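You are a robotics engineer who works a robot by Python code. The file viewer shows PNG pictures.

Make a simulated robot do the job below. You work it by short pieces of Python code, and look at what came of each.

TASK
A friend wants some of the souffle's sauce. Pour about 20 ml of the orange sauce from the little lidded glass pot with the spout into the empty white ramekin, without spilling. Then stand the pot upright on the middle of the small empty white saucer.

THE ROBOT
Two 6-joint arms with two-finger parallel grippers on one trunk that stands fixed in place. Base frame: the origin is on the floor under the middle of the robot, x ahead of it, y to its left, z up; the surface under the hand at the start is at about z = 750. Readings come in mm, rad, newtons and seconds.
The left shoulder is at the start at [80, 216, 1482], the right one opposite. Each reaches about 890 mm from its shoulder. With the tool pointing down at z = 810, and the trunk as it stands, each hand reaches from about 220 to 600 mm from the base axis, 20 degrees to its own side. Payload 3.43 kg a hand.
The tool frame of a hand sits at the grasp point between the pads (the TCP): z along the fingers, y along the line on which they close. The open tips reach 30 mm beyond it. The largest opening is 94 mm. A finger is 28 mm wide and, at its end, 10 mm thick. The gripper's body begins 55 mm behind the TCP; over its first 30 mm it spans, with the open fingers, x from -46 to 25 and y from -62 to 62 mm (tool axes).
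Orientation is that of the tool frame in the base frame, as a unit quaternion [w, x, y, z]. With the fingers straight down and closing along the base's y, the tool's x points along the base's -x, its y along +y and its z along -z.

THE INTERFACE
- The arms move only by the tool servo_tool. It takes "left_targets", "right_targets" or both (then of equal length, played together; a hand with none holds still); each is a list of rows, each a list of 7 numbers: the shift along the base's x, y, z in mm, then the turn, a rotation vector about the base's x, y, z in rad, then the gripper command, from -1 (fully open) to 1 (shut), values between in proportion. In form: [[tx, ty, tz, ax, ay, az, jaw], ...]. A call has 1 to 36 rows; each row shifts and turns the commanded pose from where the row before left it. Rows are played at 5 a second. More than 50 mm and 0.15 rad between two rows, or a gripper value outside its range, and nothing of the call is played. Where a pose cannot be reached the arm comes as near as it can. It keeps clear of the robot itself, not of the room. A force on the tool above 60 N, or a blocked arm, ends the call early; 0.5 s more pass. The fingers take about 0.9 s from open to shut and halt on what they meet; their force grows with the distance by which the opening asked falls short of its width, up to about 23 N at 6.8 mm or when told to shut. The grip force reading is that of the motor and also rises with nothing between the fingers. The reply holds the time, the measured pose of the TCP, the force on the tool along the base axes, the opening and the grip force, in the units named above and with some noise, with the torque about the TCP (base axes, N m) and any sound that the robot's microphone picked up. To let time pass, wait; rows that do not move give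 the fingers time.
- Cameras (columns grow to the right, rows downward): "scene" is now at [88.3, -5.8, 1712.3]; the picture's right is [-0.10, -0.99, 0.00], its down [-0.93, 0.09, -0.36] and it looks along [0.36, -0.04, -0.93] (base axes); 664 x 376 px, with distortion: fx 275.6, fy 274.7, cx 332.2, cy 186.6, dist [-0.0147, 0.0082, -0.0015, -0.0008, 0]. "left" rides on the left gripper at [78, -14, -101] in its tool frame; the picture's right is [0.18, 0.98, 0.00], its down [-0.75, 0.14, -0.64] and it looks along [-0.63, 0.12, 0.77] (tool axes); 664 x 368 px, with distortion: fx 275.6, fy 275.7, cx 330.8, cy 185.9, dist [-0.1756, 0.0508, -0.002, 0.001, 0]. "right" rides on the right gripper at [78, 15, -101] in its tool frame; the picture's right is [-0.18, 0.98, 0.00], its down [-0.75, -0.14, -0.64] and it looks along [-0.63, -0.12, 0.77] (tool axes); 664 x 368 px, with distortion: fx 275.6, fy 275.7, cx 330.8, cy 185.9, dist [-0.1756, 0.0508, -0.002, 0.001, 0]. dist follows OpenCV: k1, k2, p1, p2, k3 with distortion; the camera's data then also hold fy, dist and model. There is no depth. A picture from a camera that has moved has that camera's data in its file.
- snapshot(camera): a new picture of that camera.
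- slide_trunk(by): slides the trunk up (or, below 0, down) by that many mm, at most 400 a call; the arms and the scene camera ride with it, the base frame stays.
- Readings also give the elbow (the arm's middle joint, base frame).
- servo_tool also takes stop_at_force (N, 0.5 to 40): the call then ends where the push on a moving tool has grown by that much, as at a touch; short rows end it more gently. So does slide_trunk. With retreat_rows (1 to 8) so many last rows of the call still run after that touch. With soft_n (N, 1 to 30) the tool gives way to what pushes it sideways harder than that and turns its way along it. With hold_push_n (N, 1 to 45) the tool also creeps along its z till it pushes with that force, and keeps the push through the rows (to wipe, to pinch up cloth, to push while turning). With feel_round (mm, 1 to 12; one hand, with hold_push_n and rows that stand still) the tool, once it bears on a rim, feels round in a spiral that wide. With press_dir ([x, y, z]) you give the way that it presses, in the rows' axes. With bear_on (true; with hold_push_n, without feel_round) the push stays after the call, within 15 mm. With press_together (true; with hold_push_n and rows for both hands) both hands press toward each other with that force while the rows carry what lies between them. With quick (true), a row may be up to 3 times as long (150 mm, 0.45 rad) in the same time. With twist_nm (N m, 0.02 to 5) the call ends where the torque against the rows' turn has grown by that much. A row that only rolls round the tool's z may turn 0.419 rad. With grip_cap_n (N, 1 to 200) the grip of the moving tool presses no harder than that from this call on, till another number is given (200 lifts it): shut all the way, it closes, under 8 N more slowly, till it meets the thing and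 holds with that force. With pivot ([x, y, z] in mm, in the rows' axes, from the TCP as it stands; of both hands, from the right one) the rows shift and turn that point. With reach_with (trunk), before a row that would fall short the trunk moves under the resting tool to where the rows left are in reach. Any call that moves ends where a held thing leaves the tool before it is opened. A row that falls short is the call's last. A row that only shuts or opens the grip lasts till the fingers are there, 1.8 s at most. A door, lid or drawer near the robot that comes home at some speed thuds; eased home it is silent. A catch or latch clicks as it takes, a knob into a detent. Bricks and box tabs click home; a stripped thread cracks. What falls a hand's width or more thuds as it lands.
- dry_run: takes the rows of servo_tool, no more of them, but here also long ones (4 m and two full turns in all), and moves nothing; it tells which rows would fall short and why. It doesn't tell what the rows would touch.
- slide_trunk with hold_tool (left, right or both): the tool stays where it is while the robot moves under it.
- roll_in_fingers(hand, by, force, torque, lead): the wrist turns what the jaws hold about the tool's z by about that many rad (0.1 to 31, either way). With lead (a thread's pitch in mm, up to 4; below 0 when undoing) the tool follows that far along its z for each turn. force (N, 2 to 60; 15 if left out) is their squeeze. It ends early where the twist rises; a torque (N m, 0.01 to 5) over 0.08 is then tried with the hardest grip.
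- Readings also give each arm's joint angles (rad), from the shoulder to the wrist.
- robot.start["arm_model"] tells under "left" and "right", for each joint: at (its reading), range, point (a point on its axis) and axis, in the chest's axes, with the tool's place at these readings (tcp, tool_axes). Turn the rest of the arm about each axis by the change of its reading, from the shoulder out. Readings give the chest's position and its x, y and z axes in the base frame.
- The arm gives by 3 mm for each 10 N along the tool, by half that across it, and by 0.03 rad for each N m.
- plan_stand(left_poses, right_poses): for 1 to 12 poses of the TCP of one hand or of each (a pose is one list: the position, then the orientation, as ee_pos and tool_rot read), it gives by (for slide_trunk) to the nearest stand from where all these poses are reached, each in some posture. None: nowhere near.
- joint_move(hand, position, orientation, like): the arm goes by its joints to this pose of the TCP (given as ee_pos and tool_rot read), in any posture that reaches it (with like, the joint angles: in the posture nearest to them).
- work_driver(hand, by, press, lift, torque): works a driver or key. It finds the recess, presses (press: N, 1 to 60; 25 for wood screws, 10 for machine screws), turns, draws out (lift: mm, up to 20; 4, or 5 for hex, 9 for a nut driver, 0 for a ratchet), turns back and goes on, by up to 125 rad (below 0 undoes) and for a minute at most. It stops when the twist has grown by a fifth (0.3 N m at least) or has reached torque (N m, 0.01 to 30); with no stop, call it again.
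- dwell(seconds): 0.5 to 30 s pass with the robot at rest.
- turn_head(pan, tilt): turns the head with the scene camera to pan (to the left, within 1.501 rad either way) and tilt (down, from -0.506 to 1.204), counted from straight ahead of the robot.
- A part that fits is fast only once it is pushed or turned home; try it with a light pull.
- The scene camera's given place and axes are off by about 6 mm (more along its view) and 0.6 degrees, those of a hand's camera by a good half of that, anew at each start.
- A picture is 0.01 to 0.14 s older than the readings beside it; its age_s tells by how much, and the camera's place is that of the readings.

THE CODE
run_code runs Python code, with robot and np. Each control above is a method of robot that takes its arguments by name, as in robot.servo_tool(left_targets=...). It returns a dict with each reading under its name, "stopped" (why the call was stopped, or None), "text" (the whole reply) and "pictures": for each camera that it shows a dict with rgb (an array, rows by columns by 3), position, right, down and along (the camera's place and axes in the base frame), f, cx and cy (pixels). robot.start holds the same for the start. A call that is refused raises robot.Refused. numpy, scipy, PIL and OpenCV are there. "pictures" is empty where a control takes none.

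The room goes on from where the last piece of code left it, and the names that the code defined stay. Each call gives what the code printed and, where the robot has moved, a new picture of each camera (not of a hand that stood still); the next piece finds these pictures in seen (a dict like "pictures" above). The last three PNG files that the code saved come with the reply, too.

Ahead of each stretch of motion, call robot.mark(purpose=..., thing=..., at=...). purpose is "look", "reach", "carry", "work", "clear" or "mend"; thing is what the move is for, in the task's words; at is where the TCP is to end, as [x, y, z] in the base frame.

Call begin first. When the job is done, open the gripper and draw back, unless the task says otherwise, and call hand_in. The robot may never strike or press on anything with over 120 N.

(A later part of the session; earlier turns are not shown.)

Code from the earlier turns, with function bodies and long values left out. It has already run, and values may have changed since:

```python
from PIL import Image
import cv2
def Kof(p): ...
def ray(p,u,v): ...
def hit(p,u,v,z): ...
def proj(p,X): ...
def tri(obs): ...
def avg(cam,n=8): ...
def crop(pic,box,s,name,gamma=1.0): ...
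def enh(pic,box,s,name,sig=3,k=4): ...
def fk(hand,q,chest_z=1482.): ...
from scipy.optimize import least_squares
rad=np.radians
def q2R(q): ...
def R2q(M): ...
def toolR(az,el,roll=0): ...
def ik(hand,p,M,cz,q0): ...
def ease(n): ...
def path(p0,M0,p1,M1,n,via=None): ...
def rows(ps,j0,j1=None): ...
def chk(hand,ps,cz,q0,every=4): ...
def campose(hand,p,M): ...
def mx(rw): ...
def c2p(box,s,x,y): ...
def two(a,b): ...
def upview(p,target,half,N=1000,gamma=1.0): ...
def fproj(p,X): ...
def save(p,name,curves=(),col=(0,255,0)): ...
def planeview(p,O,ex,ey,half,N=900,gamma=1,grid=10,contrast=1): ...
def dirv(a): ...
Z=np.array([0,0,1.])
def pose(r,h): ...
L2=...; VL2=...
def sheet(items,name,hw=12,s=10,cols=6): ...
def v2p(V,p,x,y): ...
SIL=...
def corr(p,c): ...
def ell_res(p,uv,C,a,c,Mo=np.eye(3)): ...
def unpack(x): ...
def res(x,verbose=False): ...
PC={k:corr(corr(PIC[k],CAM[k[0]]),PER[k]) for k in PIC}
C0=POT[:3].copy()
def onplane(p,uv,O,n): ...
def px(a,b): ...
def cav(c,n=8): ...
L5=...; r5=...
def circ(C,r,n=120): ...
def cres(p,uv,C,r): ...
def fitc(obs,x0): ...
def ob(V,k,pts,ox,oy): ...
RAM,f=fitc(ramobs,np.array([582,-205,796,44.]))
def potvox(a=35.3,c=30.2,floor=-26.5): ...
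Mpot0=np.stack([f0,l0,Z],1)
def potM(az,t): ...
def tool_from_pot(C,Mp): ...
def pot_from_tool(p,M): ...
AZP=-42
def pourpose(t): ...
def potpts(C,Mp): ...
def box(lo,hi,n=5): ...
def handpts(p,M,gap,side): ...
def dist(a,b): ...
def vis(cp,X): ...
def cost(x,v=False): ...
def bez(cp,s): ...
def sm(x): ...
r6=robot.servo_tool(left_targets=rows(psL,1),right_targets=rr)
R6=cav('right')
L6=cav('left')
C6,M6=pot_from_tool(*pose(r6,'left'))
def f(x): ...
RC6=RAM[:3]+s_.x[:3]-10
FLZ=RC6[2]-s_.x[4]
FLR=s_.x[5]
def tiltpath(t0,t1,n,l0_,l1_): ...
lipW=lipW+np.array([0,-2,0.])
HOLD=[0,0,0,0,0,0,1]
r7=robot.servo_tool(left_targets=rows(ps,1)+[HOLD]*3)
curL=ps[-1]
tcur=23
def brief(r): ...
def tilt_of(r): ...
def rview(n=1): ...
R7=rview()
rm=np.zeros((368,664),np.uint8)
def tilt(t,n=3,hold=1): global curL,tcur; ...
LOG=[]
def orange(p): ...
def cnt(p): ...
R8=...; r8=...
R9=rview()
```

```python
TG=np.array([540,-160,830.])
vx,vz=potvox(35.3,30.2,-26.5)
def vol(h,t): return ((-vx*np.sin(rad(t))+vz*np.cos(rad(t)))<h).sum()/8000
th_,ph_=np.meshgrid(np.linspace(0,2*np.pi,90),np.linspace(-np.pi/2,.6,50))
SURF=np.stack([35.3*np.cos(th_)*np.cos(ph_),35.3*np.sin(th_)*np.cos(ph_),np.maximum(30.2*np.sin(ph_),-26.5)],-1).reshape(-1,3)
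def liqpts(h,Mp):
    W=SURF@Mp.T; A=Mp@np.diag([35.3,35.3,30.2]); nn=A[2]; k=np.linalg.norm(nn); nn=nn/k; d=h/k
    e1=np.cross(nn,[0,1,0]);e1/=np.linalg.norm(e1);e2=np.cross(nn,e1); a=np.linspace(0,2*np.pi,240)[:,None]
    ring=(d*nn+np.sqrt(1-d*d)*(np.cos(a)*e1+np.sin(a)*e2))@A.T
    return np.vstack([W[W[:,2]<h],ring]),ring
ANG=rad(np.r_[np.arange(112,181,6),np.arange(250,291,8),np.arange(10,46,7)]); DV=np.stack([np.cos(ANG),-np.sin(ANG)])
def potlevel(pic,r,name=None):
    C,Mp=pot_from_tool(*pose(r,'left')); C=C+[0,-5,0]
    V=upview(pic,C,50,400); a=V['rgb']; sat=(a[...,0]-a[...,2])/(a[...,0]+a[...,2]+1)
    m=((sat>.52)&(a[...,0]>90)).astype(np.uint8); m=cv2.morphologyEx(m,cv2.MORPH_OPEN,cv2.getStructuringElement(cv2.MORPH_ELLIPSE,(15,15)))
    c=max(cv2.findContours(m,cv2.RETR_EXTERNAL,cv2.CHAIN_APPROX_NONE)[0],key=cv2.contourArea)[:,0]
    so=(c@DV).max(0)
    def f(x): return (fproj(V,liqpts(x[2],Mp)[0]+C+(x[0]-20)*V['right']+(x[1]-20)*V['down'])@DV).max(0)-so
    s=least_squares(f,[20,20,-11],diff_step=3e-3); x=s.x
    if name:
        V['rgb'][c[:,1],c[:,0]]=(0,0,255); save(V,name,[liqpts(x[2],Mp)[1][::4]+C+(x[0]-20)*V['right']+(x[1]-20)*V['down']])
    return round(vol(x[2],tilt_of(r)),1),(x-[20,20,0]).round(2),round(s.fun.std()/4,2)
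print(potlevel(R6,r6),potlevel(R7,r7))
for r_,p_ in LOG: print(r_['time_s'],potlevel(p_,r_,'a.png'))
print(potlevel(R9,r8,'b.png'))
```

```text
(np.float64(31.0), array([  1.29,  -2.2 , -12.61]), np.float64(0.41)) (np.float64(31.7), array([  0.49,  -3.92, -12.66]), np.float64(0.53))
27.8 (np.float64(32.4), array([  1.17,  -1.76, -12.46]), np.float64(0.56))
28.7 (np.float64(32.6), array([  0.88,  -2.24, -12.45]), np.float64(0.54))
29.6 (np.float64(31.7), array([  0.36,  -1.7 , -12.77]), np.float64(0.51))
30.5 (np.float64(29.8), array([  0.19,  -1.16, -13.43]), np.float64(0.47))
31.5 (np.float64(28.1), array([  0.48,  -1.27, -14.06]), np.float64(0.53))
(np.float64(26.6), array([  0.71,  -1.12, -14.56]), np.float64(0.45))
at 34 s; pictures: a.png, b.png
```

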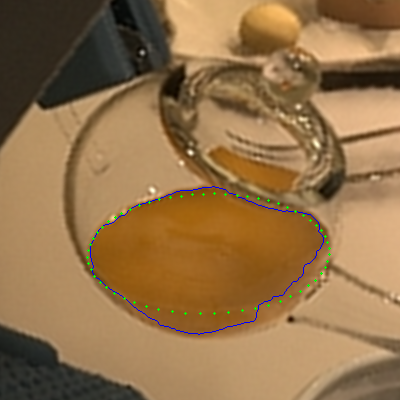

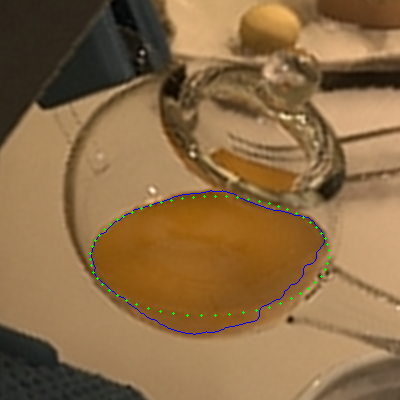

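```python
from scipy.ndimage import map_coordinates,gaussian_filter1d
def prof(ch,pts,nr,w):
    s=np.arange(-w,w+.01,.5); xy=pts[:,None]+nr[:,None]*s[None,:,None]; return s,map_coordinates(ch,[xy[...,1],xy[...,0]],order=1,mode='nearest')
def normals(c):
    t=np.roll(c,-1,0)-np.roll(c,1,0); n=np.stack([t[:,1],-t[:,0]],1); n/=np.linalg.norm(n,axis=1)[:,None]+1e-9; return n*np.sign(((c-c.mean(0))*n).sum(1))[:,None]
def silring(C,Mp,o):
    A=Mp@np.diag([36.0,36.0,30.8]); q=np.linalg.solve(A,o-C); D=np.linalg.norm(q); n=q/D; e1=np.cross(n,Z);e1/=np.linalg.norm(e1);e2=np.cross(n,e1); a=np.linspace(0,2*np.pi,240,endpoint=False)[:,None]
    return (n/D+np.sqrt(1-1/D**2)*(np.cos(a)*e1+np.sin(a)*e2))@A.T+C
def potlevel(pic,r,h=-11,name=None):
    C,Mp=pot_from_tool(*pose(r,'left')); C=C+[0,-6.5,-1]
    V=upview(pic,C,50,400); a=V['rgb']+4; lum=np.log(a[...,0]); col=np.log(a[...,2]+20)-np.log(a[...,0]+20)
    for w in(14,7):
        c=fproj(V,silring(C,Mp,V['position'])); n=normals(c); an=np.degrees(np.arctan2(-n[:,1],n[:,0]))%360
        k1=(an>135)&(an<215); s,p=prof(lum,c[k1],n[k1],w); d1=s[np.argmin(gaussian_filter1d(p,2,axis=1),1)]
        k2=(an>255)&(an<285); s,p=prof(col,c[k2],n[k2],w); d2=s[np.argmax(gaussian_filter1d(p,2,axis=1,order=1),1)]+3
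        N=np.vstack([n[k1],n[k2]]); d=np.r_[d1,d2]; sh=least_squares(lambda x:N@x-d,[0,0],loss='soft_l1').x
        C=C+(sh[0]*V['right']+sh[1]*V['down'])/4
    for w in(30,10,7):
        ring=lambda h:fproj(V,liqpts(h,Mp)[1][:-1]+C)
        c=ring(h); n=normals(c); an=np.degrees(np.arctan2(-n[:,1],n[:,0]))%360; k=(an>100)&(an<165)
        s,p=prof(col,c[k],n[k],w); d=s[np.argmax(gaussian_filter1d(p,3,axis=1,order=1),1)]
        g=((ring(h+.1)-c)*n).sum(1)[k]*10; h=h+np.median(d/g)
    if name: save(upview(pic,C,50,800,gamma=.7),name,[liqpts(h,Mp)[1][::3]+C,silring(C,Mp,V['position'])[::3]])
    return float(round(vol(h,tilt_of(r)),1)),float(round(h,2))
print(potlevel(R6,r6),potlevel(R7,r7,name='a.png'))
for r_,p_ in LOG: print(r_['time_s'],potlevel(p_,r_))
print(potlevel(R9,r8,name='b.png'))
def ramlevel(pic,name=None,h=3):
    V=upview(pic,[*RC6[:2],780],55,440); a=V['rgb']; col=np.log(a[...,2]+15)-np.log(a[...,0]+15)
    ring=lambda h:fproj(V,circ([*RC6[:2],FLZ+h],FLR,240))
    for w in(16,8):
        c=ring(h); n=normals(c); an=np.degrees(np.arctan2(-n[:,1],n[:,0]))%360; k=(an>45)&(an<135)
        s,p=prof(col,c[k],n[k],w); d=s[np.argmax(gaussian_filter1d(p,3,axis=1,order=1),1)]
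        g=((ring(h+.1)-c)*n).sum(1)[k]*10; hh=(h+d/g)[np.argsort(-an[k])]; h=np.median(hh)
    if name: save(upview(pic,[*RC6[:2],780],55,1000,gamma=.7),name,[circ([*RC6[:2],FLZ],FLR),circ([*RC6[:2],FLZ+4.65],FLR,60),circ(RC6,39.35)])
    return float(round(h*4.3,1)),[float(np.median(x).round(2)) for x in np.array_split(hh,5)]
```

```text
(36.8, -10.88) (40.8, -9.9)
27.8 (39.6, -10.28)
28.7 (39.8, -10.27)
29.6 (39.1, -10.5)
30.5 (35.8, -11.55)
31.5 (35.1, -11.79)
(32.3, -12.7)
at 34 s; pictures: a.png, b.png
```

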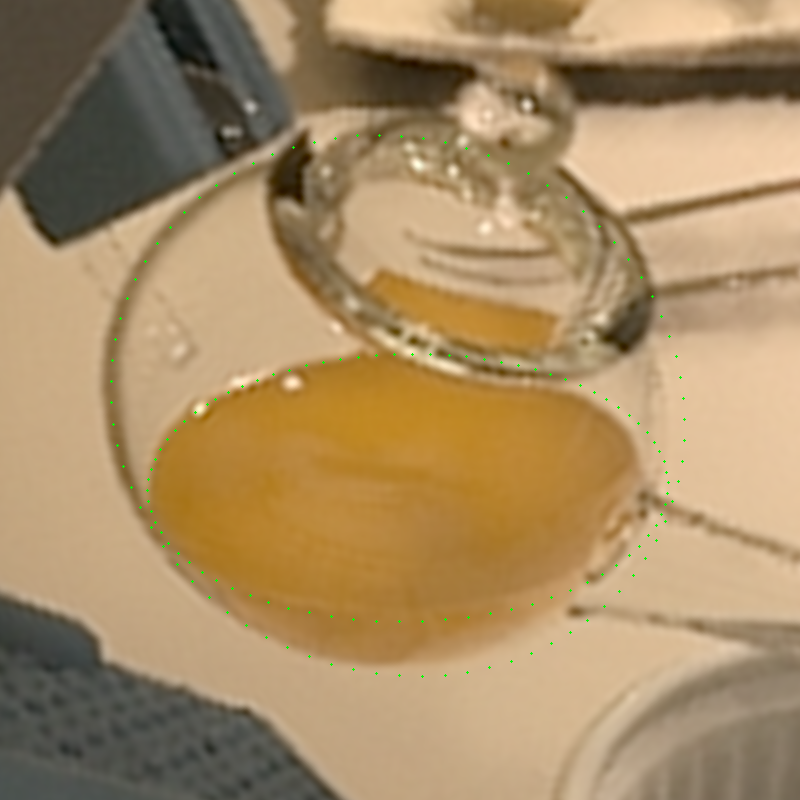

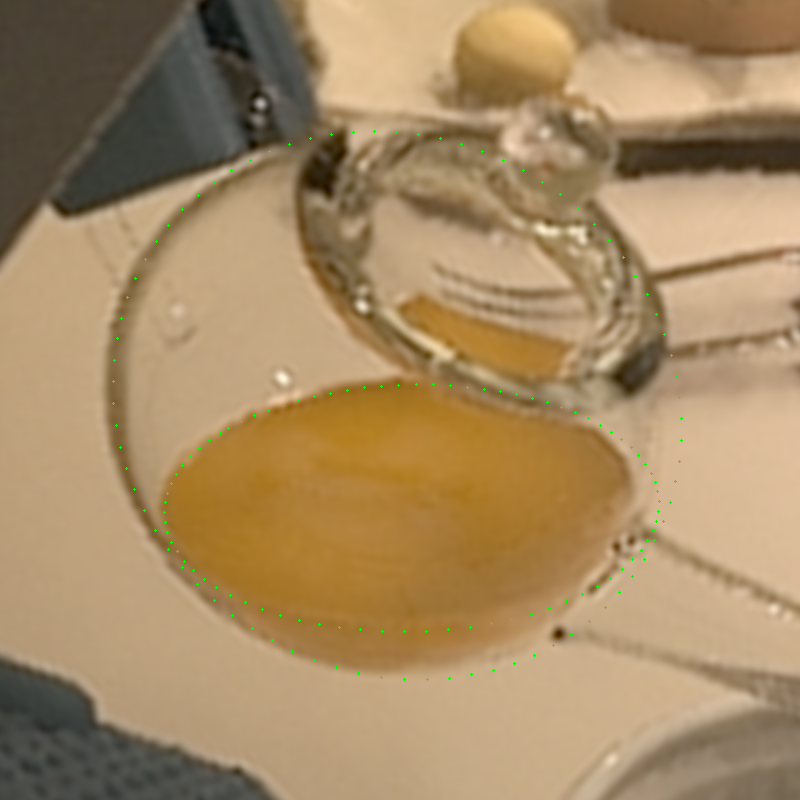

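```python
lipB=lipW-dirv(AZP)*10-Z*3
ps=tiltpath(tcur,32,5,lipW,lipB); lipW=lipB
print([ (t,ik('left',*pourpose(t),1191.5,r8['left_joint angles'])[0][5].round(3)) for t in(32,34,36,38)], [dist(potpts(*pot_from_tool(*pourpose(t))),circ(RAM[:3],42)) for t in(25,32)])
r9=robot.servo_tool(left_targets=rows(ps,1)+[HOLD]*3); tcur=32; curL=ps[-1]
Ra9=rview(); brief(r9)
import time; time.sleep(2.3)
R9=rview(); LOG+=[(r9,Ra9),(r9,R9)]
print(potlevel(Ra9,r9),potlevel(R9,r9,-14),ramlevel(R9,'b.png'))
save(upview(R9,[560,-185,800],90,1100,gamma=.7),'a.png')
```

```text
[(32, np.float64(-1.935)), (34, np.float64(-1.97)), (36, np.float64(-2.003)), (38, np.float64(-2.007))] [np.float64(15.4), np.float64(18.9)]
36.0 None {'ee_pos': [497.1, -121.1, 895.6], 'tool_rot': [0.187, 0.351, 0.915, -0.071], 'contact_force': [0.1, 0.4, -1.1], 'mean force': [0.0, -0.11, -1.04], 'wrist_torque': [0.03, 0.02, 0.0], 'finger_gap': 5.0, 'finger_force': 23.3, 'joint angles': [-0.672, 0.485, 0.0, 1.857, 0.023, -1.939, -0.049]} []
(30.6, -13.29) (29.0, -13.83) (0.4, [-1.19, -1.06, 0.29, 0.09, 0.74])
at 38 s; pictures: scene, left, b.png, a.png
```

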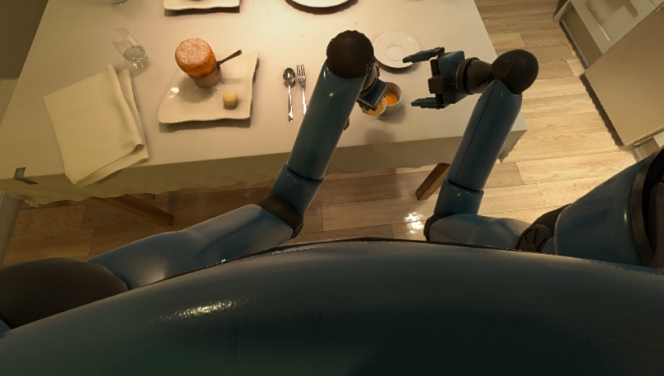

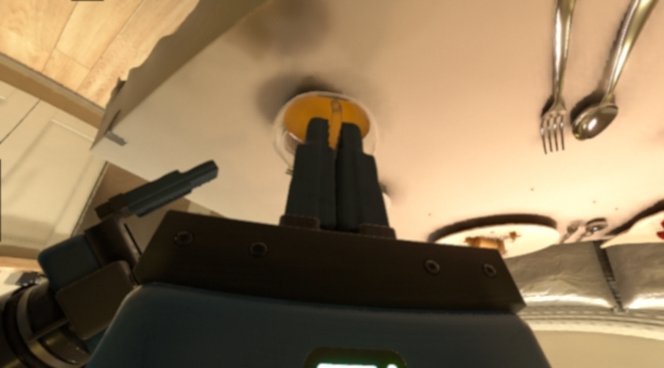

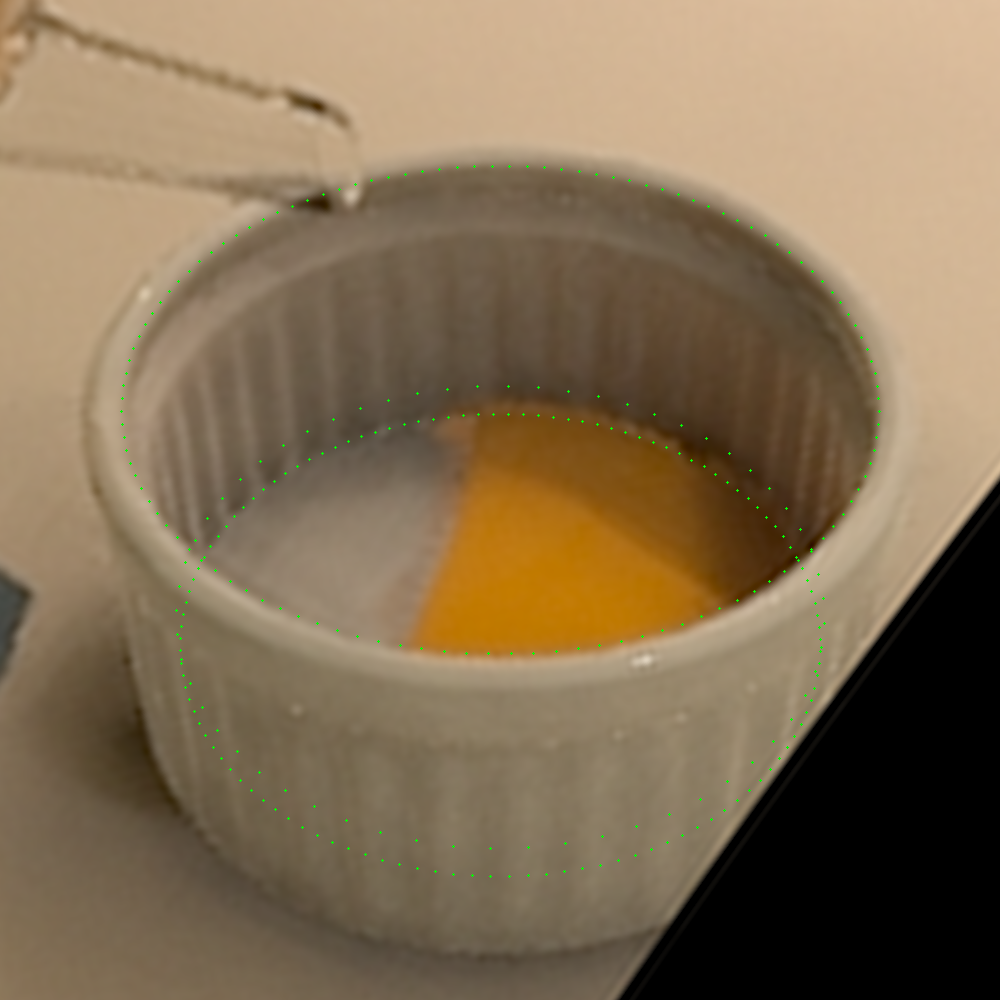

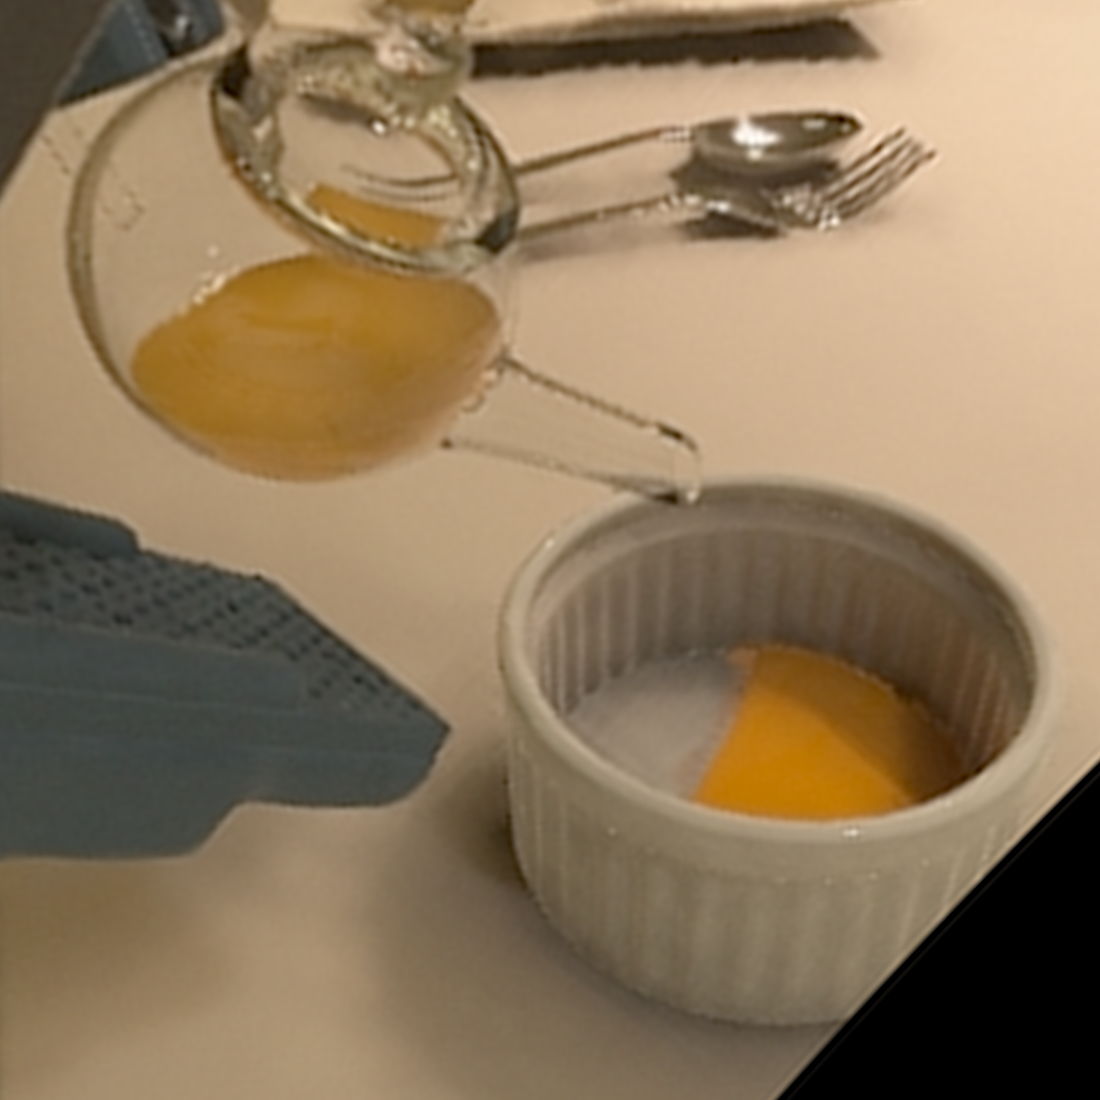

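```python
lipB=lipW+dirv(AZP)*3-Z*10
ps=tiltpath(tcur,35.5,9,lipW,lipB); lipW=lipB
print(lipW,[ (t,float(ik('left',*pourpose(t),1191.5,r8['left_joint angles'])[0][5].round(3))) for t in(35.5,37,38,39)], [dist(potpts(*pot_from_tool(*x)),circ(RAM[:3],42)) for x in ps[::3]])
d=robot.dry_run(left_targets=rows(ps,1))['text'];print(d)
if d.startswith('every'):
    r10=robot.servo_tool(left_targets=rows(ps,1)+[HOLD]*6); tcur=35.5; curL=ps[-1]
    Ra10=rview(); brief(r10); time.sleep(2.3)
    R10=rview(); LOG+=[(r10,Ra10),(r10,R10)]
    print(tilt_of(r10),potlevel(Ra10,r10,-15),potlevel(R10,r10,-16),ramlevel(R10,'b.png'),r10['chest position'])
    save(upview(Ra10,[560,-185,800],90,1000,gamma=.7),'a.png')
```

```text
[ 579.281 -196.098  807.   ] [(35.5, -1.964), (37, -1.988), (38, -2.003), (39, -2.007)] [np.float64(18.9), np.float64(16.8), np.float64(12.7), np.float64(10.7)]
every row is in reach
40.6 None {'ee_pos': [502.8, -126.8, 890.5], 'tool_rot': [0.16, 0.352, 0.92, -0.063], 'contact_force': [0.0, 0.0, -0.6], 'mean force': [-0.23, 0.18, -1.13], 'wrist_torque': [0.05, 0.02, 0.02], 'finger_gap': 5.0, 'finger_force': 23.2, 'joint angles': [-0.67, 0.527, 0.0, 1.782, 0.026, -1.962, -0.047]} []
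35.41303571879432 (22.0, -16.42) (20.6, -16.96) (1.8, [0.43, 0.43, 0.52, 0.14, 0.64]) [0.2, -0.5, 1191.5]
at 42 s; pictures: scene, left, b.png, a.png
```

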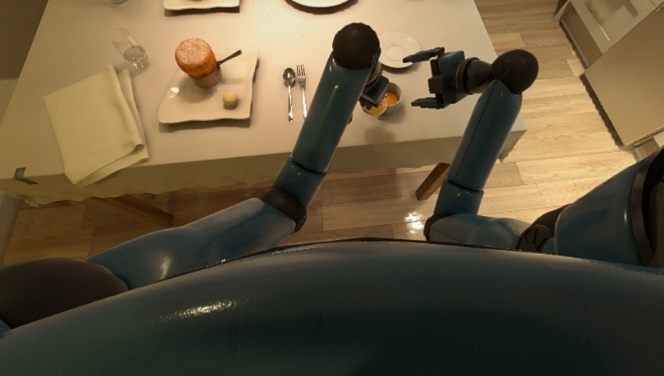

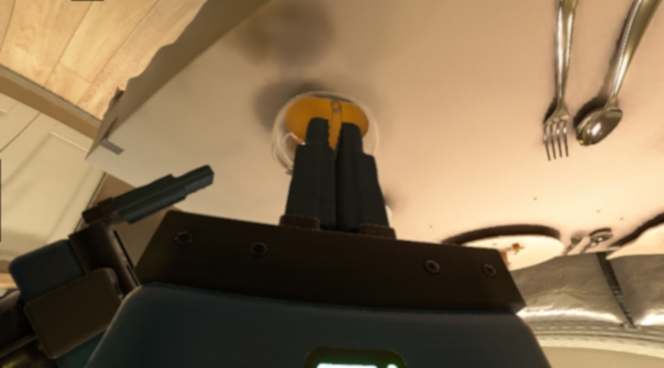

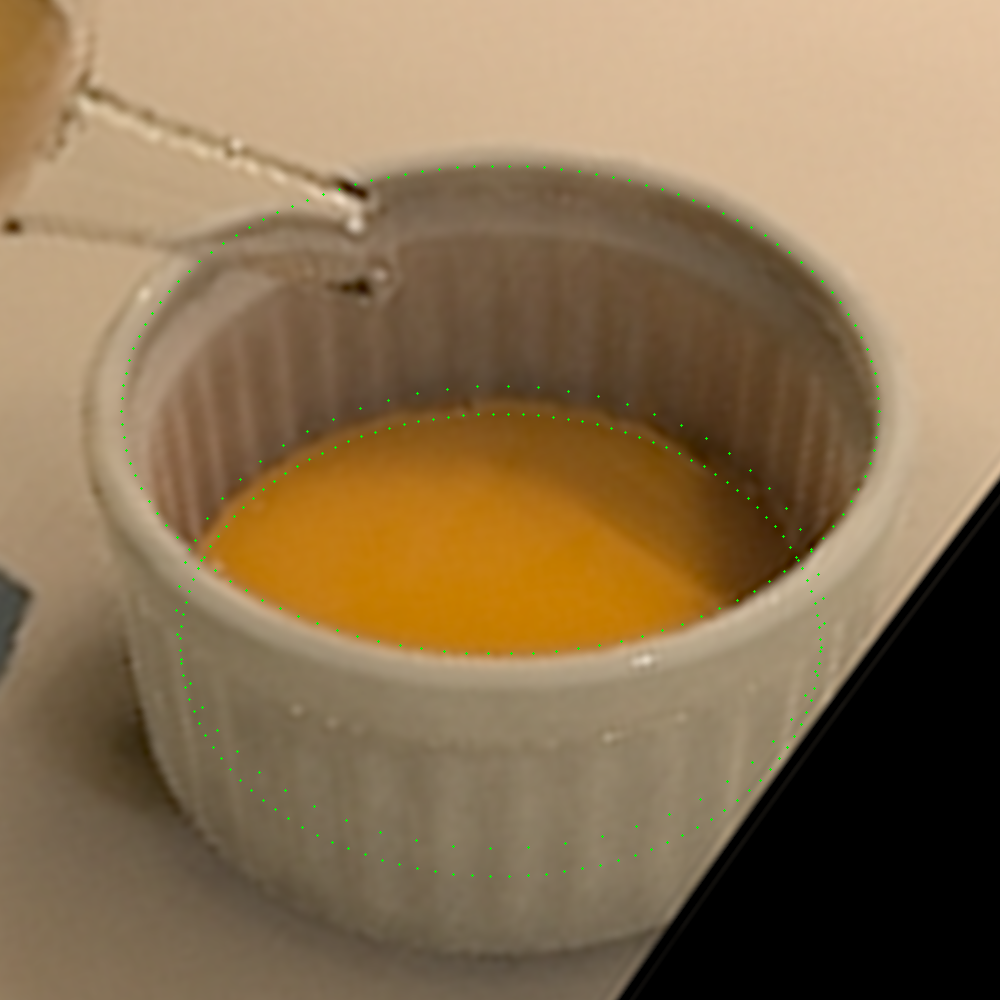

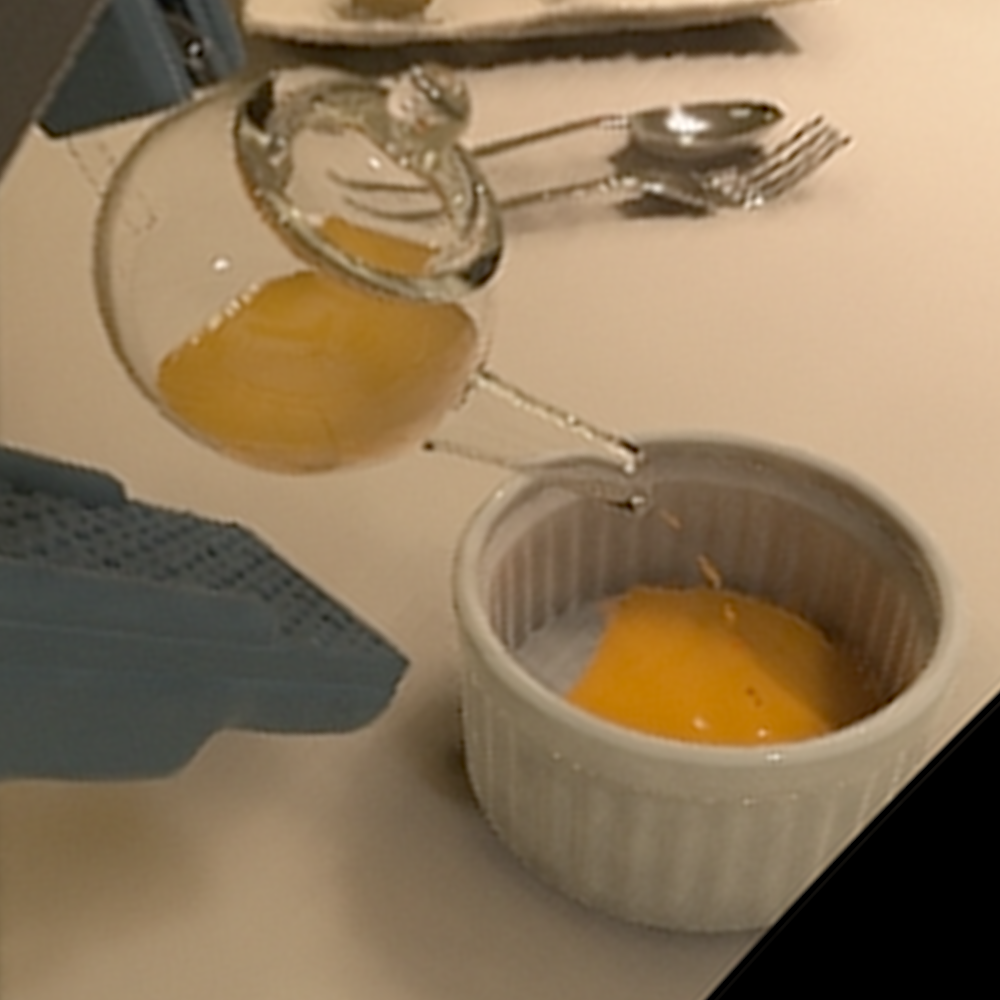

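```python
R11=rview(10); L11=cav('left',10)
Rempty=dict(R6); Rempty['rgb']=np.mean([R7['rgb']]+[x[1]['rgb'] for x in LOG[:3]],0)
def unwrap(pic,r=FLR):
    a=rad(np.linspace(62+58,62-58,1000)); h=np.linspace(14,-8,264); A,H=np.meshgrid(a,h)
    W=np.stack([RC6[0]+r*np.cos(A),RC6[1]+r*np.sin(A),FLZ+H],-1).reshape(-1,3); uv=fproj(pic,W).reshape(264,1000,2).astype(np.float32)
    return cv2.remap(pic['rgb'].astype(np.float32),uv[...,0],uv[...,1],cv2.INTER_CUBIC),h
def showun(pics,name):
    o=[]
    for p in pics:
        im,h=unwrap(p); im=np.ascontiguousarray(np.clip(im*1.9,0,255).astype('uint8'))
        for k in range(-6,14,2):
            y=int((14-k)*12); cv2.putText(im,str(k),(2,y+4),0,.4,(0,255,0))
            for x in range(50,1000,100): cv2.circle(im,(x,y),1,(0,255,0),-1)
        o.append(im)
    Image.fromarray(np.vstack(o)).save(name)
showun([Rempty,R9,Ra10,R11],'a.png')
for p in(Rempty,R9,R11):
    im,h=unwrap(p); m=im[:,500:620].mean(1); print([(round(float(h[i]),1),*m[i].round().astype(int).tolist()) for i in range(96,216,6)])
C,Mp=pot_from_tool(*pose(r10,'left'))
V11=upview(R11,C+[0,-6,0],48,1000,gamma=.7); save(V11,'b.png')
W11=upview(L11,C,48,1000); save(W11,'c.png')
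```

```text
[(6.0, 63, 53, 40), (5.5, 62, 52, 39), (5.0, 60, 51, 38), (4.5, 59, 50, 37), (4.0, 58, 49, 37), (3.5, 57, 48, 36), (3.0, 56, 47, 35), (2.5, 54, 46, 34), (2.0, 53, 45, 33), (1.5, 53, 44, 33), (1.0, 54, 46, 34), (0.4, 57, 49, 37), (-0.1, 61, 52, 40), (-0.6, 64, 54, 43), (-1.1, 65, 56, 44), (-1.6, 65, 56, 44), (-2.1, 66, 56, 44), (-2.6, 66, 56, 45), (-3.1, 67, 57, 46), (-3.6, 69, 58, 47)]
[(6.0, 50, 37, 24), (5.5, 49, 36, 23), (5.0, 48, 35, 22), (4.5, 47, 33, 20), (4.0, 46, 32, 18), (3.5, 47, 31, 16), (3.0, 50, 31, 14), (2.5, 56, 34, 14), (2.0, 65, 38, 16), (1.5, 73, 43, 17), (1.0, 79, 46, 16), (0.4, 81, 46, 13), (-0.1, 82, 44, 10), (-0.6, 83, 44, 7), (-1.1, 84, 44, 6), (-1.6, 86, 45, 6), (-2.1, 88, 46, 6), (-2.6, 89, 47, 7), (-3.1, 91, 48, 7), (-3.6, 92, 48, 7)]
[(6.0, 58, 40, 25), (5.5, 56, 39, 24), (5.0, 55, 38, 23), (4.5, 54, 36, 21), (4.0, 54, 34, 18), (3.5, 55, 34, 15), (3.0, 60, 36, 14), (2.5, 68, 40, 15), (2.0, 77, 46, 17), (1.5, 85, 50, 17), (1.0, 89, 51, 15), (0.4, 91, 51, 12), (-0.1, 92, 50, 9), (-0.6, 93, 49, 7), (-1.1, 94, 50, 7), (-1.6, 96, 51, 7), (-2.1, 98, 52, 8), (-2.6, 100, 53, 8), (-3.1, 102, 55, 9), (-3.6, 104, 56, 9)]
at 42 s; pictures: a.png, b.png, c.png
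```

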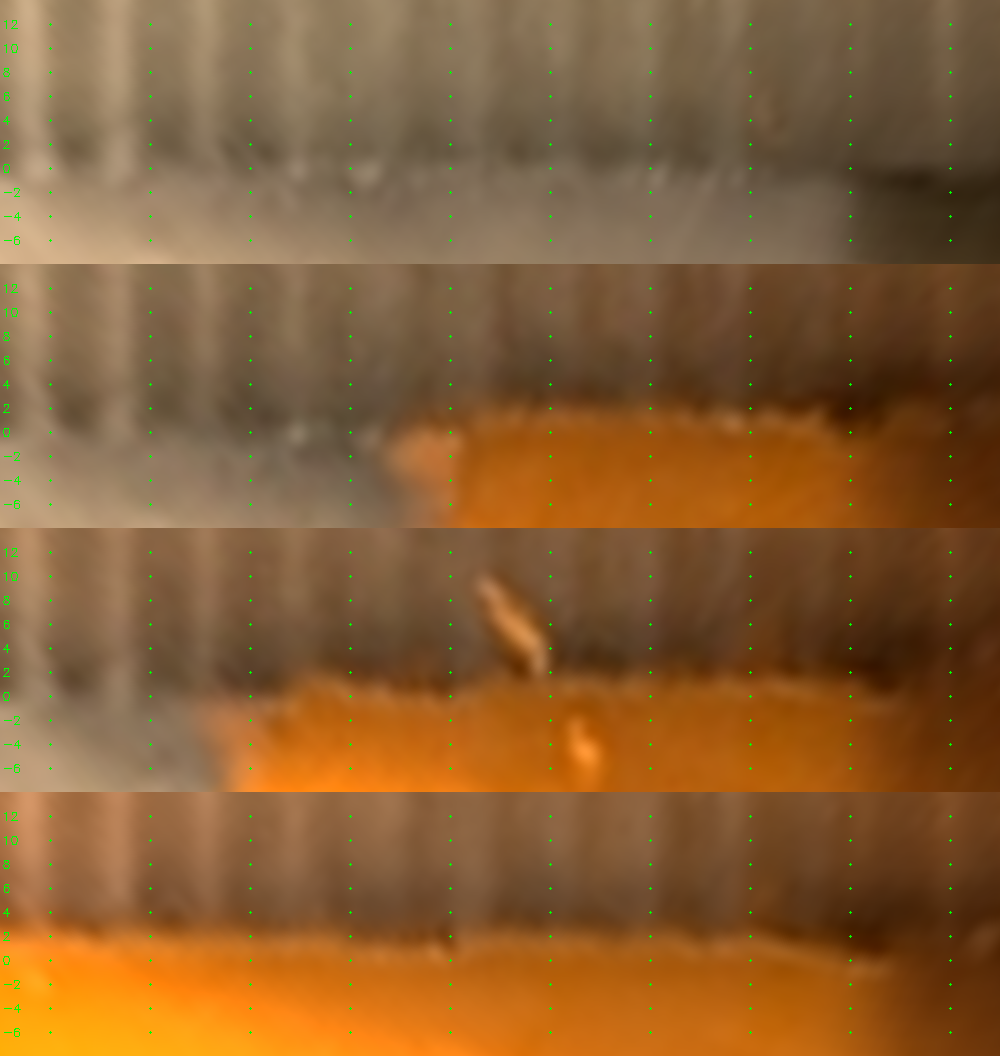

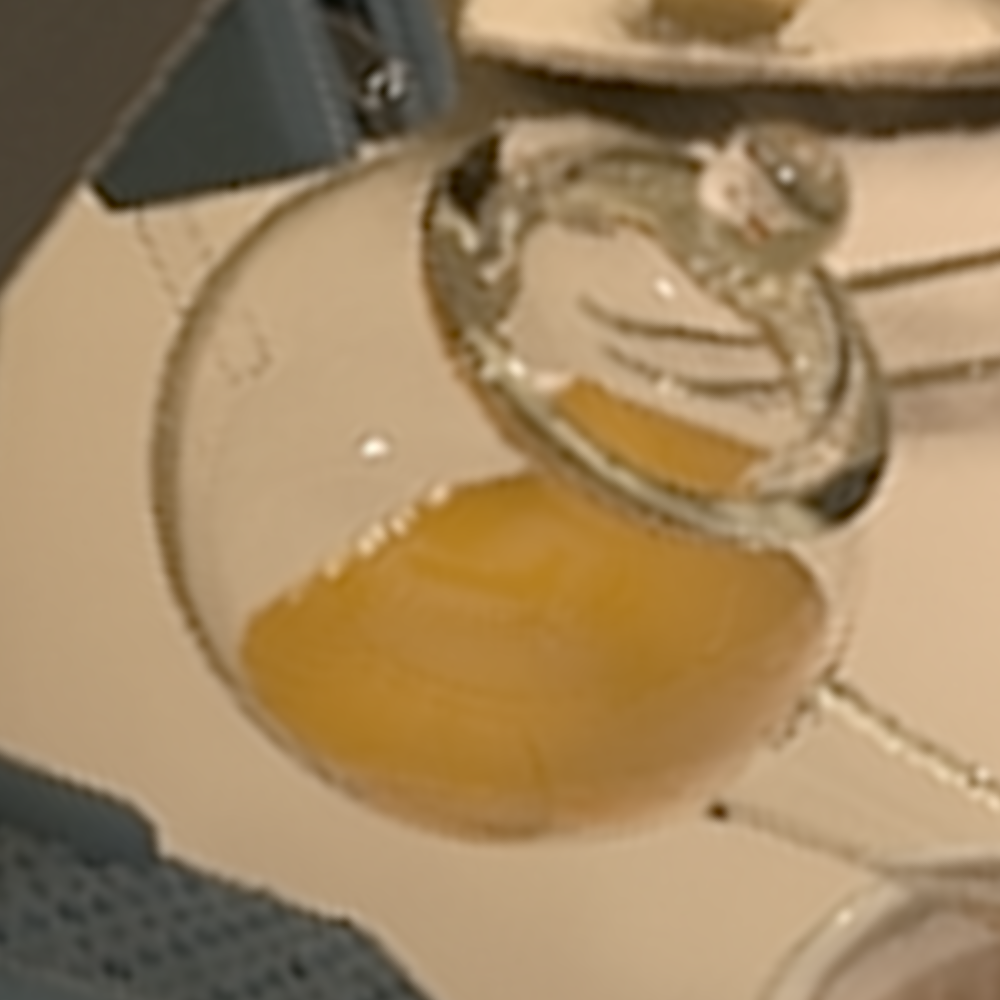

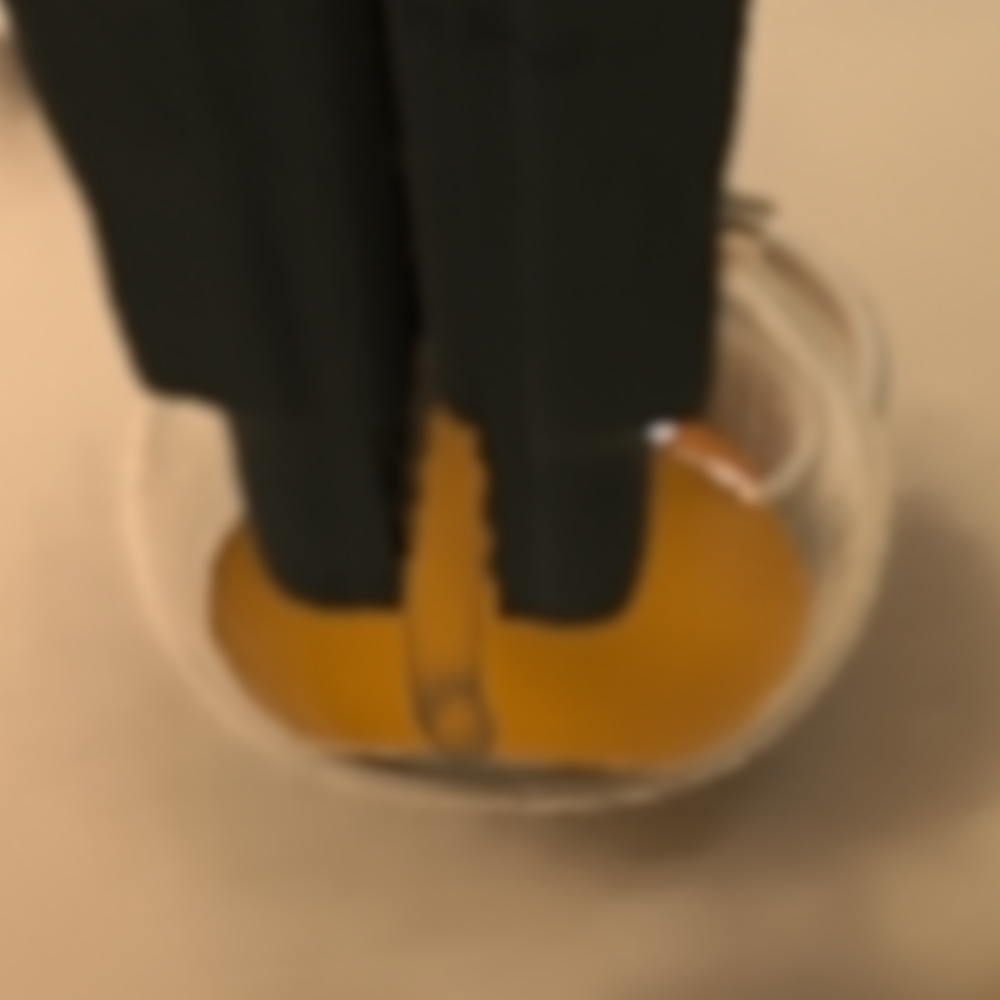

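```python
from scipy.spatial import ConvexHull
def hullres(p,W,uv):
    H=ConvexHull(fproj(p,W)); return (np.array(uv)@H.equations[:,:2].T+H.equations[:,2]).max(1)
TH=np.linspace(0,2*np.pi,72,endpoint=False)
def body(a,c,zb,zt,n=40):
    z=np.linspace(zb,zt,n); r=a*np.sqrt(np.clip(1-(z/c)**2,0,1)); return np.stack([r[:,None]*np.cos(TH),r[:,None]*np.sin(TH),z[:,None]+0*TH],-1)
def f(x): return np.concatenate([hullres(PC[k],body(x[3],x[4],x[5],26).reshape(-1,3)+C0+x[:3]-10,uv) for k,uv in SIL.items()])
s_=least_squares(f,[10,10,10,36,34,-26],diff_step=2e-3); print(s_.x,s_.fun.std(),np.abs(s_.fun).max()); OUT=s_.x
W6=upview(L6,C6,48,1000); C5,M5=pot_from_tool(*pose(r5,'left')); W5=upview(L5,C5,48,1000)
C7,M7=pot_from_tool(*pose(r7,'left')); V7=upview(R7,C7+[0,-6,0],48,1000,gamma=.7)
save(W5,'a.png');save(W6,'b.png');save(V7,'c.png')
```

```text
[ 10.019  10.048   9.921  36.295  31.197 -26.241] 0.375024013177099 0.8541338933383003
at 42 s; pictures: a.png, b.png, c.png
```

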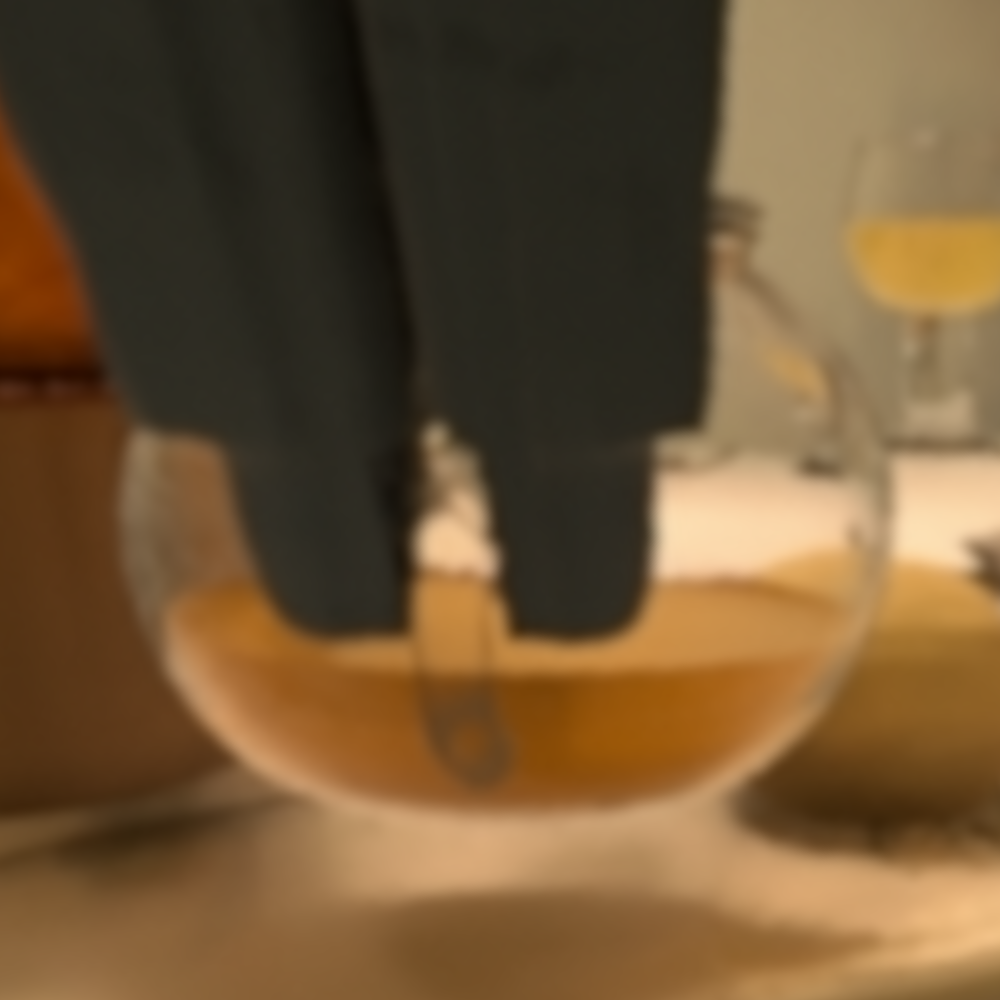

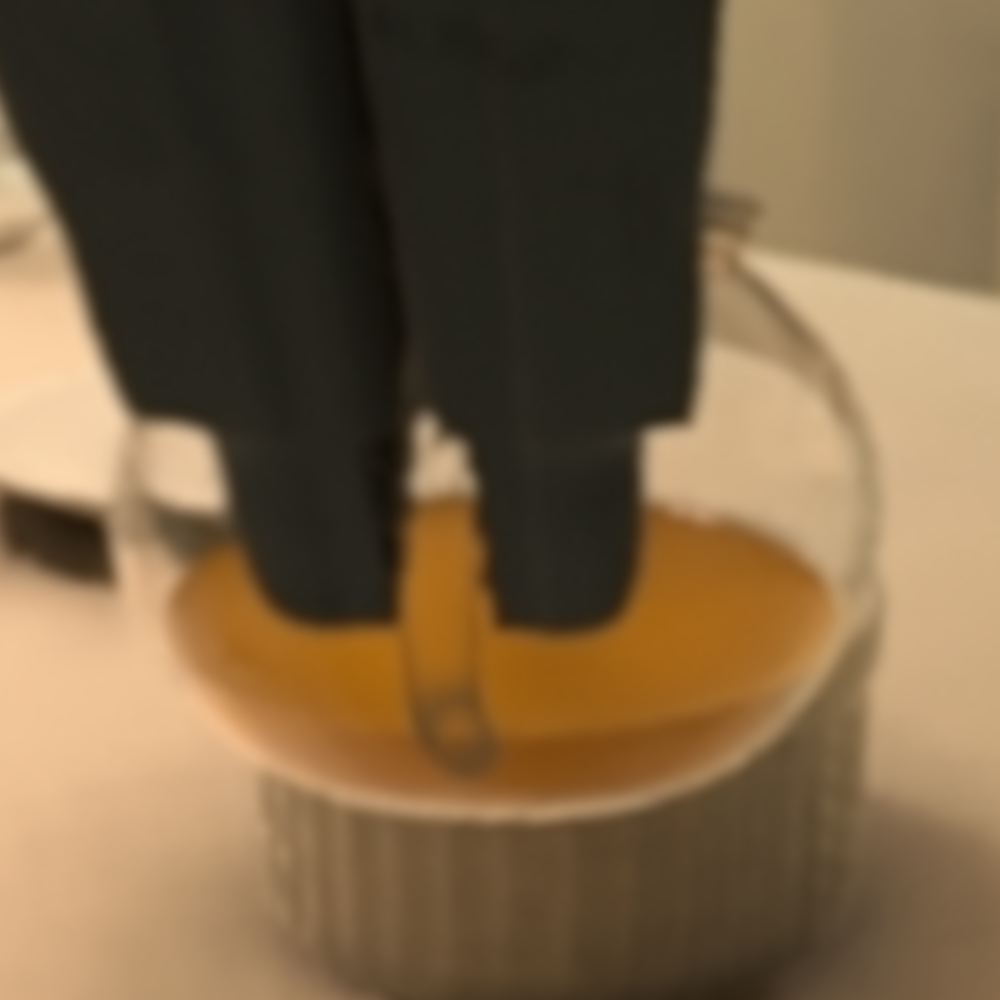

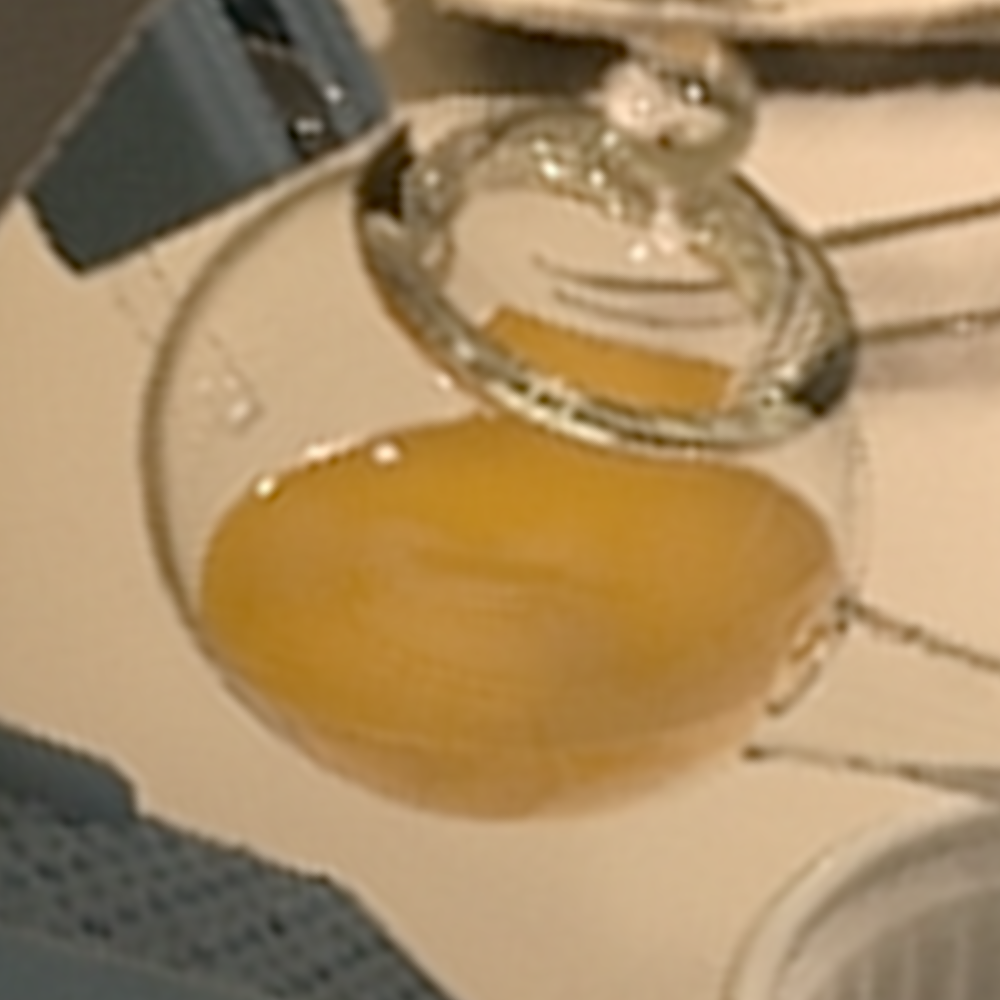

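```python
C11,M11=pot_from_tool(*pose(r10,'left'))
FR=[dict(V=W5,C=C5,M=M5,k=0,out=[(118,510),(128,440),(135,610),(180,700),(260,775),(360,815),(500,826),(640,816),(740,780),(820,715),(875,620),(893,510),(880,430),(840,345)],liq=[(165,630),(190,592),(680,580),(760,582),(850,625),(200,700),(290,770),(380,798),(500,808),(630,798),(730,762),(810,695)],near=[(250,665),(380,675),(560,677),(720,668)]),
dict(V=VL2,C=C0,M=Mpot0,k=0,raw=(L2,PC['L2']),out=[(259,510),(269,440),(300,385),(269,570),(301,634),(360,689),(440,720),(520,728),(600,721),(680,689),(744,629),(777,570),(787,510)],liq=[(400,534),(330,548),(700,548),(285,572),(760,578),(520,712),(400,692),(640,692)],near=[(440,630),(520,631),(620,626),(700,610),(330,607)]),
dict(V=W6,C=C6,M=M6,k=1,out=[(108,510),(122,430),(880,500),(868,420),(830,340),(500,822),(380,812),(640,806),(740,768),(280,778),(810,705)],liq=[(167,612),(190,568),(230,543),(440,497),(660,507),(750,528),(810,565),(838,610),(815,670),(750,742),(640,790),(500,805),(370,793),(270,752),(195,675)],near=[(260,705),(370,733),(540,738),(680,718),(770,688)]),
dict(V=V7,C=C7+[0,-6,0],M=M7,k=2,out=[(138,460),(152,360),(200,265),(290,175),(150,555),(195,650),(270,735),(370,795),(500,826),(620,810),(740,752),(862,560),(873,480)],liq=[(202,590),(218,535),(260,488),(350,447),(460,417),(780,480),(825,530),(835,570),(225,665),(300,742),(400,797),(500,818),(600,805)],near=[(330,720),(450,748),(560,748),(680,718)]),
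dict(V=W11,C=C11,M=M11,k=3,out=[(120,490),(138,400),(135,590),(185,685),(260,755),(360,795),(500,815),(640,806),(750,765),(835,680),(885,570),(892,490)],liq=[(208,600),(218,555),(245,520),(440,402),(700,462),(770,505),(805,560),(812,610),(790,670),(745,728),(680,764),(600,765),(520,762),(400,754),(320,748),(260,705),(222,655)],near=[]),
dict(V=V11,C=C11+[0,-6,0],M=M11,k=4,out=[(150,470),(163,370),(210,270),(290,190),(160,560),(200,660),(270,745),(360,805),(450,838),(520,846),(620,833),(700,800),(850,640),(868,560)],liq=[(240,655),(255,622),(290,600),(340,570),(400,527),(450,492),(520,472),(800,565),(828,620),(815,670),(260,710),(330,772),(420,820),(520,840),(620,820)],near=[])]
def cut(a,c,zf,h,Mp):
    B=body(a,c,zf,20,36); B=np.concatenate([B[:1]*[0,0,1],B]); W=B@Mp.T; z=W[...,2]-h
    m=z[:-1]*z[1:]<0; t=(z[:-1]/(z[:-1]-z[1:]+1e-12))[m][:,None]; ring=W[:-1][m]*(1-t)+W[1:][m]*t
    W2=np.roll(W,1,1);z2=np.roll(z,1,1);m=z*z2<0;t=(z/(z-z2+1e-12))[m][:,None]; ring=np.vstack([ring,W[m]*(1-t)+W2[m]*t])
    return np.vstack([W[z<0],ring]),ring
def fitpot(FR,h0,show=()):
    nk=len(h0)
    def f(x,full=False):
        a,c,zf=x[:3]; hs=x[3:3+nk]; o=[]
        for i,F_ in enumerate(FR):
            d=x[3+nk+3*i:6+nk+3*i]-20; V=F_['V']; C=F_['C']+d; sc=V['f']/np.linalg.norm(C-V['position'])
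            O=body(*OUT[3:6],26).reshape(-1,3)@F_['M'].T+C; Lq,ring=cut(a,c,zf,hs[F_['k']],F_['M'])
            e=[hullres(V,O,F_['out'])/sc,hullres(V,Lq+C,F_['liq'])/sc]+([hullres(V,ring+C,F_['near'])/sc] if F_['near'] else [])
            o+=e+[d/15]
            if full:
                print(i,d.round(1),[round(float(np.sqrt((q**2).mean())),2) for q in e],'h',round(hs[F_['k']],2),'V',round(ConvexHull(Lq).volume/1000,1))
                if i in show: save(V,'abc'[show.index(i)]+'.png',[ring+C])
        return np.concatenate(o)
    s=least_squares(f,np.r_[35,30,-24,h0,np.zeros(3*len(FR))+20],diff_step=2e-3); print(s.x[:3]); f(s.x,True); return s.x
XF=fitpot(FR,[-10,-10,-10,-15,-15],(3,4,5))
```

```text
[ 35.041  29.129 -23.973]
0 [-1.4  0.7 -0.9] [0.31, 0.36, 0.45] h -9.91 V 34.8
1 [-0.6  0.9 -0.9] [0.2, 0.19, 0.32] h -9.91 V 34.8
2 [-0.4  0.4 -0.3] [0.33, 0.49, 0.5] h -9.82 V 35.4
3 [ 1.4  6.4 -0.5] [0.31, 0.56, 0.49] h -10.11 V 35.2
4 [-0.7 -0.3  1.3] [0.36, 0.57] h -15.11 V 21.9
5 [ 1.9  5.3 -1.4] [0.3, 0.47] h -14.67 V 23.0
at 42 s; pictures: a.png, b.png, c.png
```

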